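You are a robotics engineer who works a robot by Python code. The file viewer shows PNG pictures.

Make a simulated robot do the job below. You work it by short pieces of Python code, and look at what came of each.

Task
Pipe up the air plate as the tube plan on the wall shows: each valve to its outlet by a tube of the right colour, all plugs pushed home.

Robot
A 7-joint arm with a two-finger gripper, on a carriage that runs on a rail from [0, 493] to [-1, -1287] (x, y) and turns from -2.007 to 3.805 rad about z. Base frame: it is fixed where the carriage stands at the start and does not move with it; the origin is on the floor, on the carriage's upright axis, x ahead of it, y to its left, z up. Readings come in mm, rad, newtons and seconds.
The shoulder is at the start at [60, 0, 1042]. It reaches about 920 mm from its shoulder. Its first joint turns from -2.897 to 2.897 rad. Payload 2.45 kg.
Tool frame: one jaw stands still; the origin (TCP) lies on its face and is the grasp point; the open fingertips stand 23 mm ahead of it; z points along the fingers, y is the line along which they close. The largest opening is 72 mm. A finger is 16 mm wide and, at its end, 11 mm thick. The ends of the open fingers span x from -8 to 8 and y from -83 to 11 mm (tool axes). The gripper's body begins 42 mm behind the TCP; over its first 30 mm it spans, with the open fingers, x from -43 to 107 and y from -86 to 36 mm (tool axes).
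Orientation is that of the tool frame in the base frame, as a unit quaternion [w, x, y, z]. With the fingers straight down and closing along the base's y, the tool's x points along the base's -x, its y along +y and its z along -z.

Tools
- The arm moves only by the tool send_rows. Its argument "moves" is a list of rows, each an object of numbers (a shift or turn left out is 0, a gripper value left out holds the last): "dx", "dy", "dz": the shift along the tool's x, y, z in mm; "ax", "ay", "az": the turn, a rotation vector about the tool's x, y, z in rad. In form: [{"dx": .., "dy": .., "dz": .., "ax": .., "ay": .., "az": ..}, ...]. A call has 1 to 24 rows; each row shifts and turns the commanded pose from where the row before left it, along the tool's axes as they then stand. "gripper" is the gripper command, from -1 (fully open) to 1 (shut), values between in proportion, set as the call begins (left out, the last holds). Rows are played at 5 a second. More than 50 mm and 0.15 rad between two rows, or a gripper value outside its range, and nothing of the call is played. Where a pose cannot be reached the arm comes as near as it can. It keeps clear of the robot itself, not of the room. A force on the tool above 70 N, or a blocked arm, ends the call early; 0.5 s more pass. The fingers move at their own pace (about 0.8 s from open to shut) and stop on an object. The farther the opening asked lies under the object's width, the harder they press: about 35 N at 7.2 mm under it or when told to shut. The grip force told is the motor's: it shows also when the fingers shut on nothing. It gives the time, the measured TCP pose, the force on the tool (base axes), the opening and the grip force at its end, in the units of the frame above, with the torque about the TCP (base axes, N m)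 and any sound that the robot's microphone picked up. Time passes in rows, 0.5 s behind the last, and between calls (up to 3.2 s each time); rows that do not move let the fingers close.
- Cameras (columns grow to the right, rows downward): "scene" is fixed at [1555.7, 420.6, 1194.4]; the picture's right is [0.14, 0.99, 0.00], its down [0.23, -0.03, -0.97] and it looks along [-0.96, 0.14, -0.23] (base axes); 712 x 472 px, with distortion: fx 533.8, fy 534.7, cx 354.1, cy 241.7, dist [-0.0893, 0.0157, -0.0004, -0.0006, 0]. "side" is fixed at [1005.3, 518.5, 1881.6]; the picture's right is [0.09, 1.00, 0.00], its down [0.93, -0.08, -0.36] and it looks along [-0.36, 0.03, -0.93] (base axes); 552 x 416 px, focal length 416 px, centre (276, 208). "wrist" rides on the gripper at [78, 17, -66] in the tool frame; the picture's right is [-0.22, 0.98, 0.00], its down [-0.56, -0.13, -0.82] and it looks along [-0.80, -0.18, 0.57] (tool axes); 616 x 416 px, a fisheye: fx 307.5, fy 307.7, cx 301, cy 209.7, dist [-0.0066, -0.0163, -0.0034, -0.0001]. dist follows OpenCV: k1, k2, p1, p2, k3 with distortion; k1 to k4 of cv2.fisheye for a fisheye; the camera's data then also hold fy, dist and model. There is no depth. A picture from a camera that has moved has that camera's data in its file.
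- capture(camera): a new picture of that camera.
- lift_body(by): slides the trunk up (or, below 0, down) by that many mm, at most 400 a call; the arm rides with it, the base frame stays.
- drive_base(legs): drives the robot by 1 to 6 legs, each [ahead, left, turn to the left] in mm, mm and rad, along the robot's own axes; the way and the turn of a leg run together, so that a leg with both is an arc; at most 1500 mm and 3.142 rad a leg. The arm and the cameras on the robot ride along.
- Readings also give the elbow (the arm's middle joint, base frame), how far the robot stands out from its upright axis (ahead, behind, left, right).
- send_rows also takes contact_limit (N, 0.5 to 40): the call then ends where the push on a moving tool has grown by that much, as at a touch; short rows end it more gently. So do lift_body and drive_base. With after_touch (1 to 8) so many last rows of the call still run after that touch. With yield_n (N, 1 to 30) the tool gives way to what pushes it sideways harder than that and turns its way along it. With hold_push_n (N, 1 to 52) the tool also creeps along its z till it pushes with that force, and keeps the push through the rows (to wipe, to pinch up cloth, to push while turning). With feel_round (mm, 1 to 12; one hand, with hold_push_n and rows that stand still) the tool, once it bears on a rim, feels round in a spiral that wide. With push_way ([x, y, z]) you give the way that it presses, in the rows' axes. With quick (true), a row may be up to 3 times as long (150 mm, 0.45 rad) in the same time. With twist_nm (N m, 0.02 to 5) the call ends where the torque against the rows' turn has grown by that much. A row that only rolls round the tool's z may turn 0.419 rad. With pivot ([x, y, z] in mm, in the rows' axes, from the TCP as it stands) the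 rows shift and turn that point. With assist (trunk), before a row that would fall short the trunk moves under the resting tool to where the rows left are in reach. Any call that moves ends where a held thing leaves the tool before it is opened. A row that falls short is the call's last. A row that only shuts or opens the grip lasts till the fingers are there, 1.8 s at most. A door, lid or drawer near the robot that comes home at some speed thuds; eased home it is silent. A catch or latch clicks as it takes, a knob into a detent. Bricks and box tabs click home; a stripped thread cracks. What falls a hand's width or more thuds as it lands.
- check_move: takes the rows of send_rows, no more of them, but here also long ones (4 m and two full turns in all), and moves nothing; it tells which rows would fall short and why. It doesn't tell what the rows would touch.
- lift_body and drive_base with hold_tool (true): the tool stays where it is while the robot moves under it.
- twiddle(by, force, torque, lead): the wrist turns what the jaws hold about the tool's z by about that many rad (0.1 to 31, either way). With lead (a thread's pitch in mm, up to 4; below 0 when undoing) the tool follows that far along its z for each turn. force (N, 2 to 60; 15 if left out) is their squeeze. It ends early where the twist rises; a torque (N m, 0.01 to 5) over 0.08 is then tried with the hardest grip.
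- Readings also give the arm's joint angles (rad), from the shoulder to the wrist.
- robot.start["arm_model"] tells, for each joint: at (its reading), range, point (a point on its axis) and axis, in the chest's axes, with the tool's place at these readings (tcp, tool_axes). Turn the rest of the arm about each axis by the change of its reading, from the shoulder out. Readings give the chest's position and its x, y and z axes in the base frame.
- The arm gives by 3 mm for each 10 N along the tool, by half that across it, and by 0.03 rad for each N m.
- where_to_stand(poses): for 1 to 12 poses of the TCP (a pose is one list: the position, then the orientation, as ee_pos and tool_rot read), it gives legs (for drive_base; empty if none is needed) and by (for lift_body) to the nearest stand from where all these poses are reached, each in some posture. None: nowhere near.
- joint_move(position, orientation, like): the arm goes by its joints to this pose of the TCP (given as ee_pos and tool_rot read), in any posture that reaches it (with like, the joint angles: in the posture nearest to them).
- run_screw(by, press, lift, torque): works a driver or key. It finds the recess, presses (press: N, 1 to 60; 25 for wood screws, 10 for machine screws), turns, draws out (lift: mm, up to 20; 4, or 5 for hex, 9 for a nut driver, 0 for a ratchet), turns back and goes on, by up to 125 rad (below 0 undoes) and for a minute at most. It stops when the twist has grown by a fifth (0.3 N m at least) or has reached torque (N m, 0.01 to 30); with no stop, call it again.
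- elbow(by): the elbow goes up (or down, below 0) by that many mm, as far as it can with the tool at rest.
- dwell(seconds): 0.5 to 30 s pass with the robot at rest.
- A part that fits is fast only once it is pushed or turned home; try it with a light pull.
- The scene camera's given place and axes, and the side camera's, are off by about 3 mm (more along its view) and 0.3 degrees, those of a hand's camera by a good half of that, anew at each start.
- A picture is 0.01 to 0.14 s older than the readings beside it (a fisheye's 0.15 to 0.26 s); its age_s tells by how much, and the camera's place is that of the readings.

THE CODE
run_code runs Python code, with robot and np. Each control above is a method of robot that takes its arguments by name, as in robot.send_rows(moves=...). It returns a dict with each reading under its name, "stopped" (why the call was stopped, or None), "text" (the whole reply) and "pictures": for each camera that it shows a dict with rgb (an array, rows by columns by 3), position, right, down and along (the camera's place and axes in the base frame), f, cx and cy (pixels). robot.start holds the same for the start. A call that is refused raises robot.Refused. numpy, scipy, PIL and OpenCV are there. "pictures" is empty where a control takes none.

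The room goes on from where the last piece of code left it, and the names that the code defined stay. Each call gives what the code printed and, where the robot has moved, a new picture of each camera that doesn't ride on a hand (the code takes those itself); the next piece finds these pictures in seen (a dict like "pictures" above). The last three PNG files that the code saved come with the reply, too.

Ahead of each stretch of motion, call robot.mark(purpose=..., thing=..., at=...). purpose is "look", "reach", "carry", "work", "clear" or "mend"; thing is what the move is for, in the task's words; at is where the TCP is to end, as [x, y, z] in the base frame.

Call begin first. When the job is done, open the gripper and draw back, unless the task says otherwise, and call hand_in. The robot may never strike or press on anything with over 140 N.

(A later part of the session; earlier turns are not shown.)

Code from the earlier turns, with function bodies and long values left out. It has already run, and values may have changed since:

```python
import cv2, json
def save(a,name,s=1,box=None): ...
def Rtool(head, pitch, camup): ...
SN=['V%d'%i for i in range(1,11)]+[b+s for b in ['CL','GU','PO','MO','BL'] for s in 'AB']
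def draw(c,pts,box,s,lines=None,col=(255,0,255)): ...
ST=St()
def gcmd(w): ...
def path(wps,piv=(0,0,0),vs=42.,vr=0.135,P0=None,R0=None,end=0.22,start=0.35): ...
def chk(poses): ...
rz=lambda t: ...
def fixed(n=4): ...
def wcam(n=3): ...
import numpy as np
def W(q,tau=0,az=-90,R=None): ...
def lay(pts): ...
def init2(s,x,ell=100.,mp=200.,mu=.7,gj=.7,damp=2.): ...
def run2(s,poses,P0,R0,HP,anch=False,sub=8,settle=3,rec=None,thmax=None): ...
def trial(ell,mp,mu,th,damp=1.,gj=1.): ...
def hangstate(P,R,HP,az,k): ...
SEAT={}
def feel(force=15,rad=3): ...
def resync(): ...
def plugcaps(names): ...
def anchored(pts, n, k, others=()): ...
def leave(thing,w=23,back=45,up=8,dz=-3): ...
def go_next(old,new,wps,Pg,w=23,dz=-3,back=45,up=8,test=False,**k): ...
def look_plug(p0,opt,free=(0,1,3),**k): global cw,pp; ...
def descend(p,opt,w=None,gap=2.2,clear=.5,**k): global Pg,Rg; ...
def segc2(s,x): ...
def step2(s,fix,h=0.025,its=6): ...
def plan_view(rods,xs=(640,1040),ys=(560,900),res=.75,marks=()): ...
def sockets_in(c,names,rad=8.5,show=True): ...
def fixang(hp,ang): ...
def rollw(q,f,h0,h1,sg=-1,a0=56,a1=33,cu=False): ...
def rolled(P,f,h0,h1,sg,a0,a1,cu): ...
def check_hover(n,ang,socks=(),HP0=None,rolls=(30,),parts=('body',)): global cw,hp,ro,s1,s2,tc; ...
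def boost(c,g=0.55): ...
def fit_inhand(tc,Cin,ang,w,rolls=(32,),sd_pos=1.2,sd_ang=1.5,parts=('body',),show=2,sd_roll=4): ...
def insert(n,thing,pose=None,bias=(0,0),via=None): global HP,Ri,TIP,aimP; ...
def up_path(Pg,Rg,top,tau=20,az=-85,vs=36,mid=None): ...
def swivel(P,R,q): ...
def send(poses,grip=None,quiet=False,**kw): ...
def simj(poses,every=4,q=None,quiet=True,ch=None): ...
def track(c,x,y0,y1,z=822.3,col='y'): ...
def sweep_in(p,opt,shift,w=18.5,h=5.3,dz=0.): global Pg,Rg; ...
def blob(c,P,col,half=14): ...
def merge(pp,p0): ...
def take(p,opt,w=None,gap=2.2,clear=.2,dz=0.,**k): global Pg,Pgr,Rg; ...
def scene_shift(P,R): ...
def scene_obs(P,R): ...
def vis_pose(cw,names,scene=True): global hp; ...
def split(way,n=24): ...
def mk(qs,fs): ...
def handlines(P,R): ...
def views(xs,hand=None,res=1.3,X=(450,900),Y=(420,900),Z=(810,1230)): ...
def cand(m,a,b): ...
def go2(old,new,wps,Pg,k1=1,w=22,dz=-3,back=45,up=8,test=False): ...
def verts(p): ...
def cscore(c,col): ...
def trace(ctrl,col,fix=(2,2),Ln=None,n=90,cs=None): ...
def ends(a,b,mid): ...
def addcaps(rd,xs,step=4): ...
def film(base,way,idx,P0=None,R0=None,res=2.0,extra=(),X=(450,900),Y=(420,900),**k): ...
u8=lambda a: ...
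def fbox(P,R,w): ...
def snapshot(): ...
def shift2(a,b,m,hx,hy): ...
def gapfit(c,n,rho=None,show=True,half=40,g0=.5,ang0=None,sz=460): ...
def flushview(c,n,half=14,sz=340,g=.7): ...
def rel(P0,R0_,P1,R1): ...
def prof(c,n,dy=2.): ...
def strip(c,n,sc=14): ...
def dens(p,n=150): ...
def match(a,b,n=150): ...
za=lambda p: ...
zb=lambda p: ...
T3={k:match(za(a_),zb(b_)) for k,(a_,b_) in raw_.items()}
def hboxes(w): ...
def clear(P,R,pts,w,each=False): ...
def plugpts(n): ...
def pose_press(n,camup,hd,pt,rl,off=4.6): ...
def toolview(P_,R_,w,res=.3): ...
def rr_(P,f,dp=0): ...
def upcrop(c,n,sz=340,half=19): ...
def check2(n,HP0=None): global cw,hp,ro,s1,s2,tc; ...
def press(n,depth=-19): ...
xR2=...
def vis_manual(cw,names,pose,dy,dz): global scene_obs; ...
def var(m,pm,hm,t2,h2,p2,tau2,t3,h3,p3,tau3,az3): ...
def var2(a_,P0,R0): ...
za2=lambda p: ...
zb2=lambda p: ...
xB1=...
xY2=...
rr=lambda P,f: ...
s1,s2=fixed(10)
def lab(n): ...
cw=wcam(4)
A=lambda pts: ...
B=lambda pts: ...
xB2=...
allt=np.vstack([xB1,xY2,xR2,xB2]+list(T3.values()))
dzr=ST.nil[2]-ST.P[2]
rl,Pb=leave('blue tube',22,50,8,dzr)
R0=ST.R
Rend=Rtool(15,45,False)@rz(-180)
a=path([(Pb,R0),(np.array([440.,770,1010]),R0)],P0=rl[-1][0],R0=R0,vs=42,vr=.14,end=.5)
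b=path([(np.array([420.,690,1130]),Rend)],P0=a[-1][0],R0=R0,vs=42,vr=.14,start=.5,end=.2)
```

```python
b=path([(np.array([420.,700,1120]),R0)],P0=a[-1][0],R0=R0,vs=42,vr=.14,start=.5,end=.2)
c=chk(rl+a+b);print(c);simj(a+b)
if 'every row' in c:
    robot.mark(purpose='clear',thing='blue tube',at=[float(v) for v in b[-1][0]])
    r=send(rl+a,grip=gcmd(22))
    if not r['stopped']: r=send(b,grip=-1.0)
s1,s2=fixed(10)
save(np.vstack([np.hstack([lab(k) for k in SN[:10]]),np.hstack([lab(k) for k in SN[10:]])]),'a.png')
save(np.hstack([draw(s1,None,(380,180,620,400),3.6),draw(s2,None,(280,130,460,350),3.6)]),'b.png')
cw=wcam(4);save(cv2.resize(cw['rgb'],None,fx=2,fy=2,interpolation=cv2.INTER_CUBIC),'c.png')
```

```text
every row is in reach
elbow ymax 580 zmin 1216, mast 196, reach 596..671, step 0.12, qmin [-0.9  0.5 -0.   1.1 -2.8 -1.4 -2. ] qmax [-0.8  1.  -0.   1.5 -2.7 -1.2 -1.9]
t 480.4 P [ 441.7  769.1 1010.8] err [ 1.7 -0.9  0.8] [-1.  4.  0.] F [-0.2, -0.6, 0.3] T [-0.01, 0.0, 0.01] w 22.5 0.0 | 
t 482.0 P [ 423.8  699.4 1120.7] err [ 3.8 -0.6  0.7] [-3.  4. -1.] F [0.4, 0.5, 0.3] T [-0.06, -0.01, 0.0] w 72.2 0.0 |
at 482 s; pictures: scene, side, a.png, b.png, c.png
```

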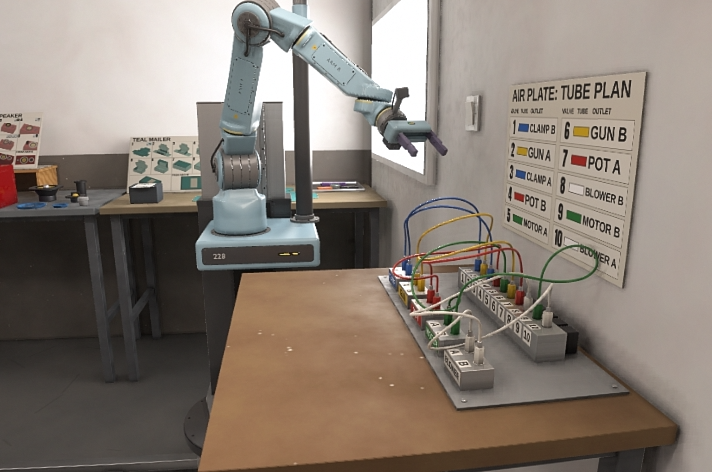

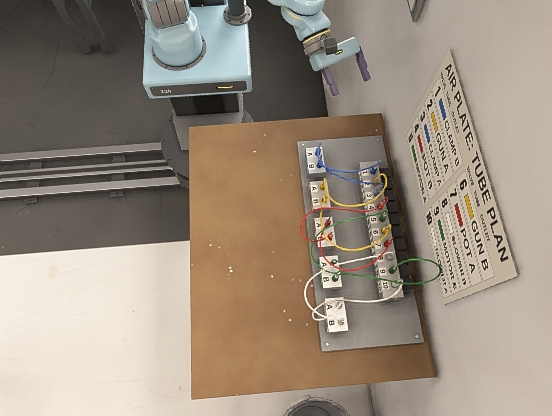

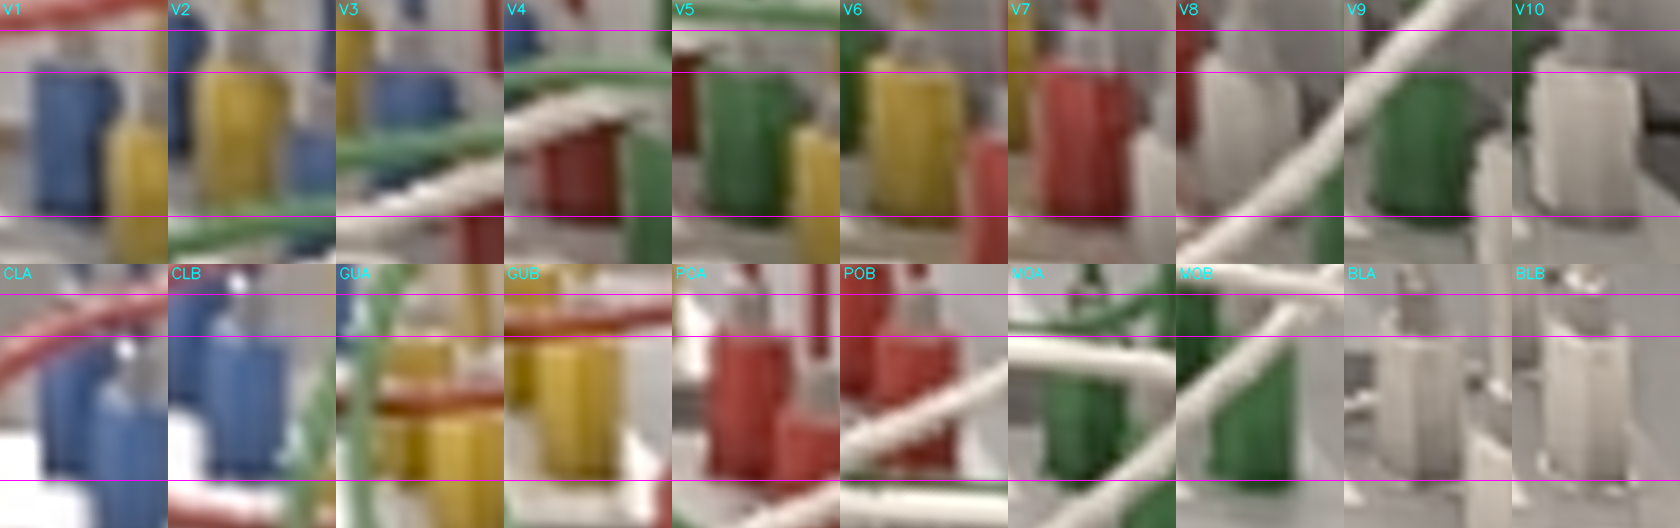

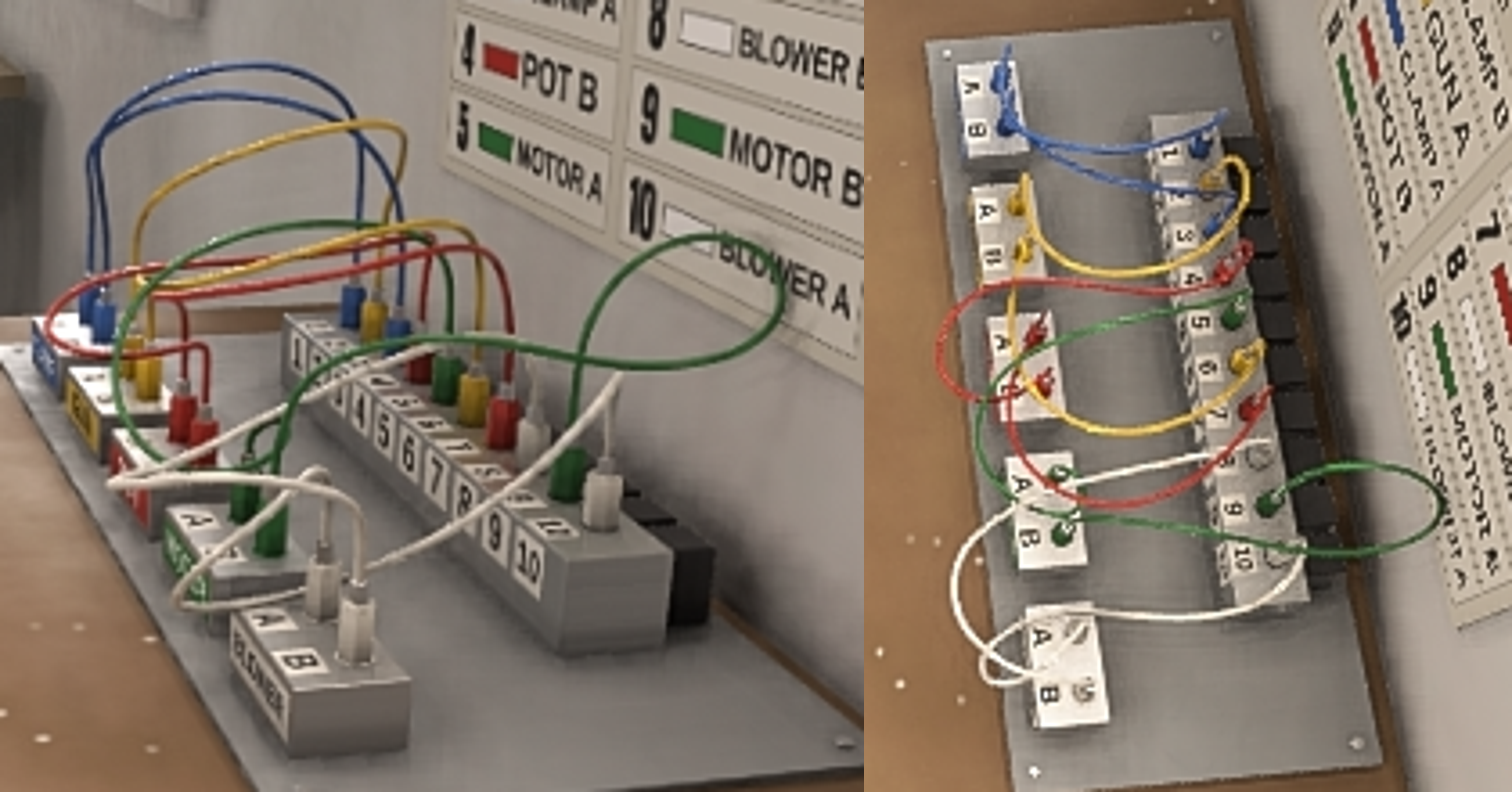

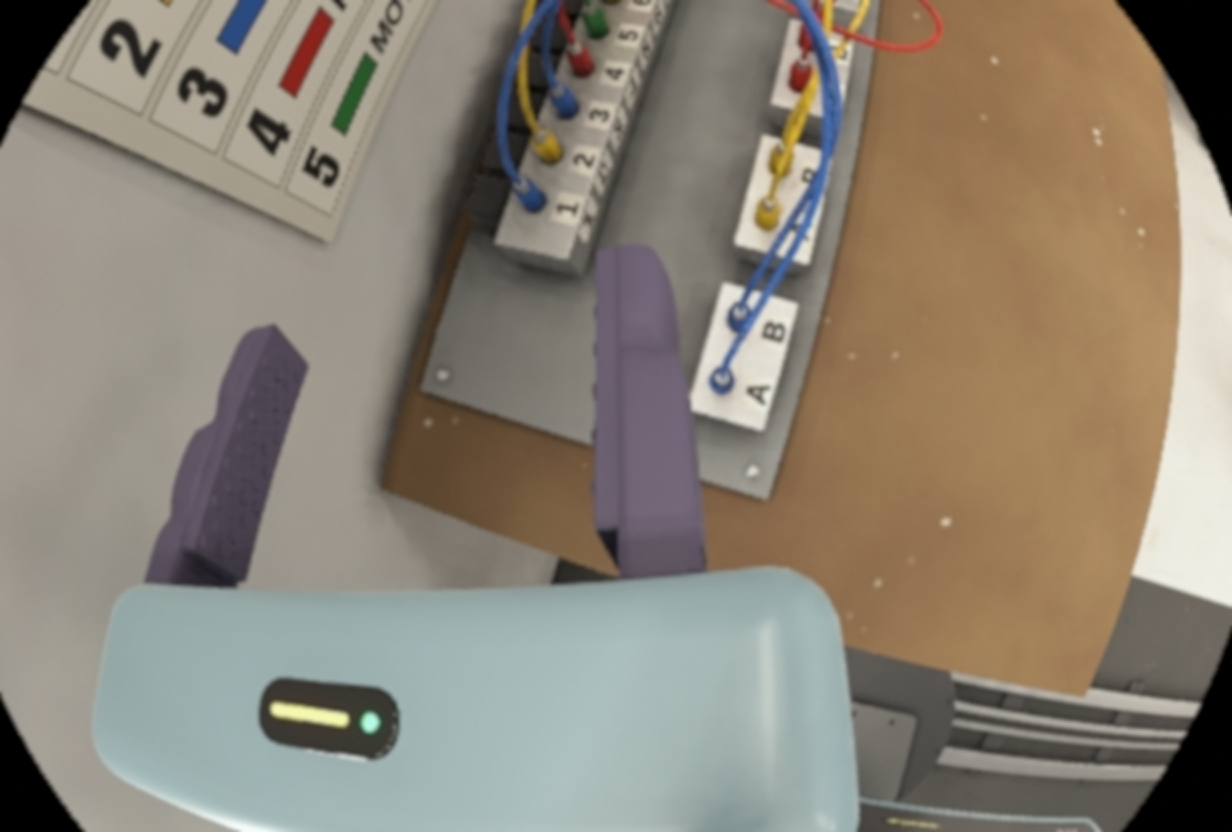

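Request:
hand_in()

```text
Handed in.
```

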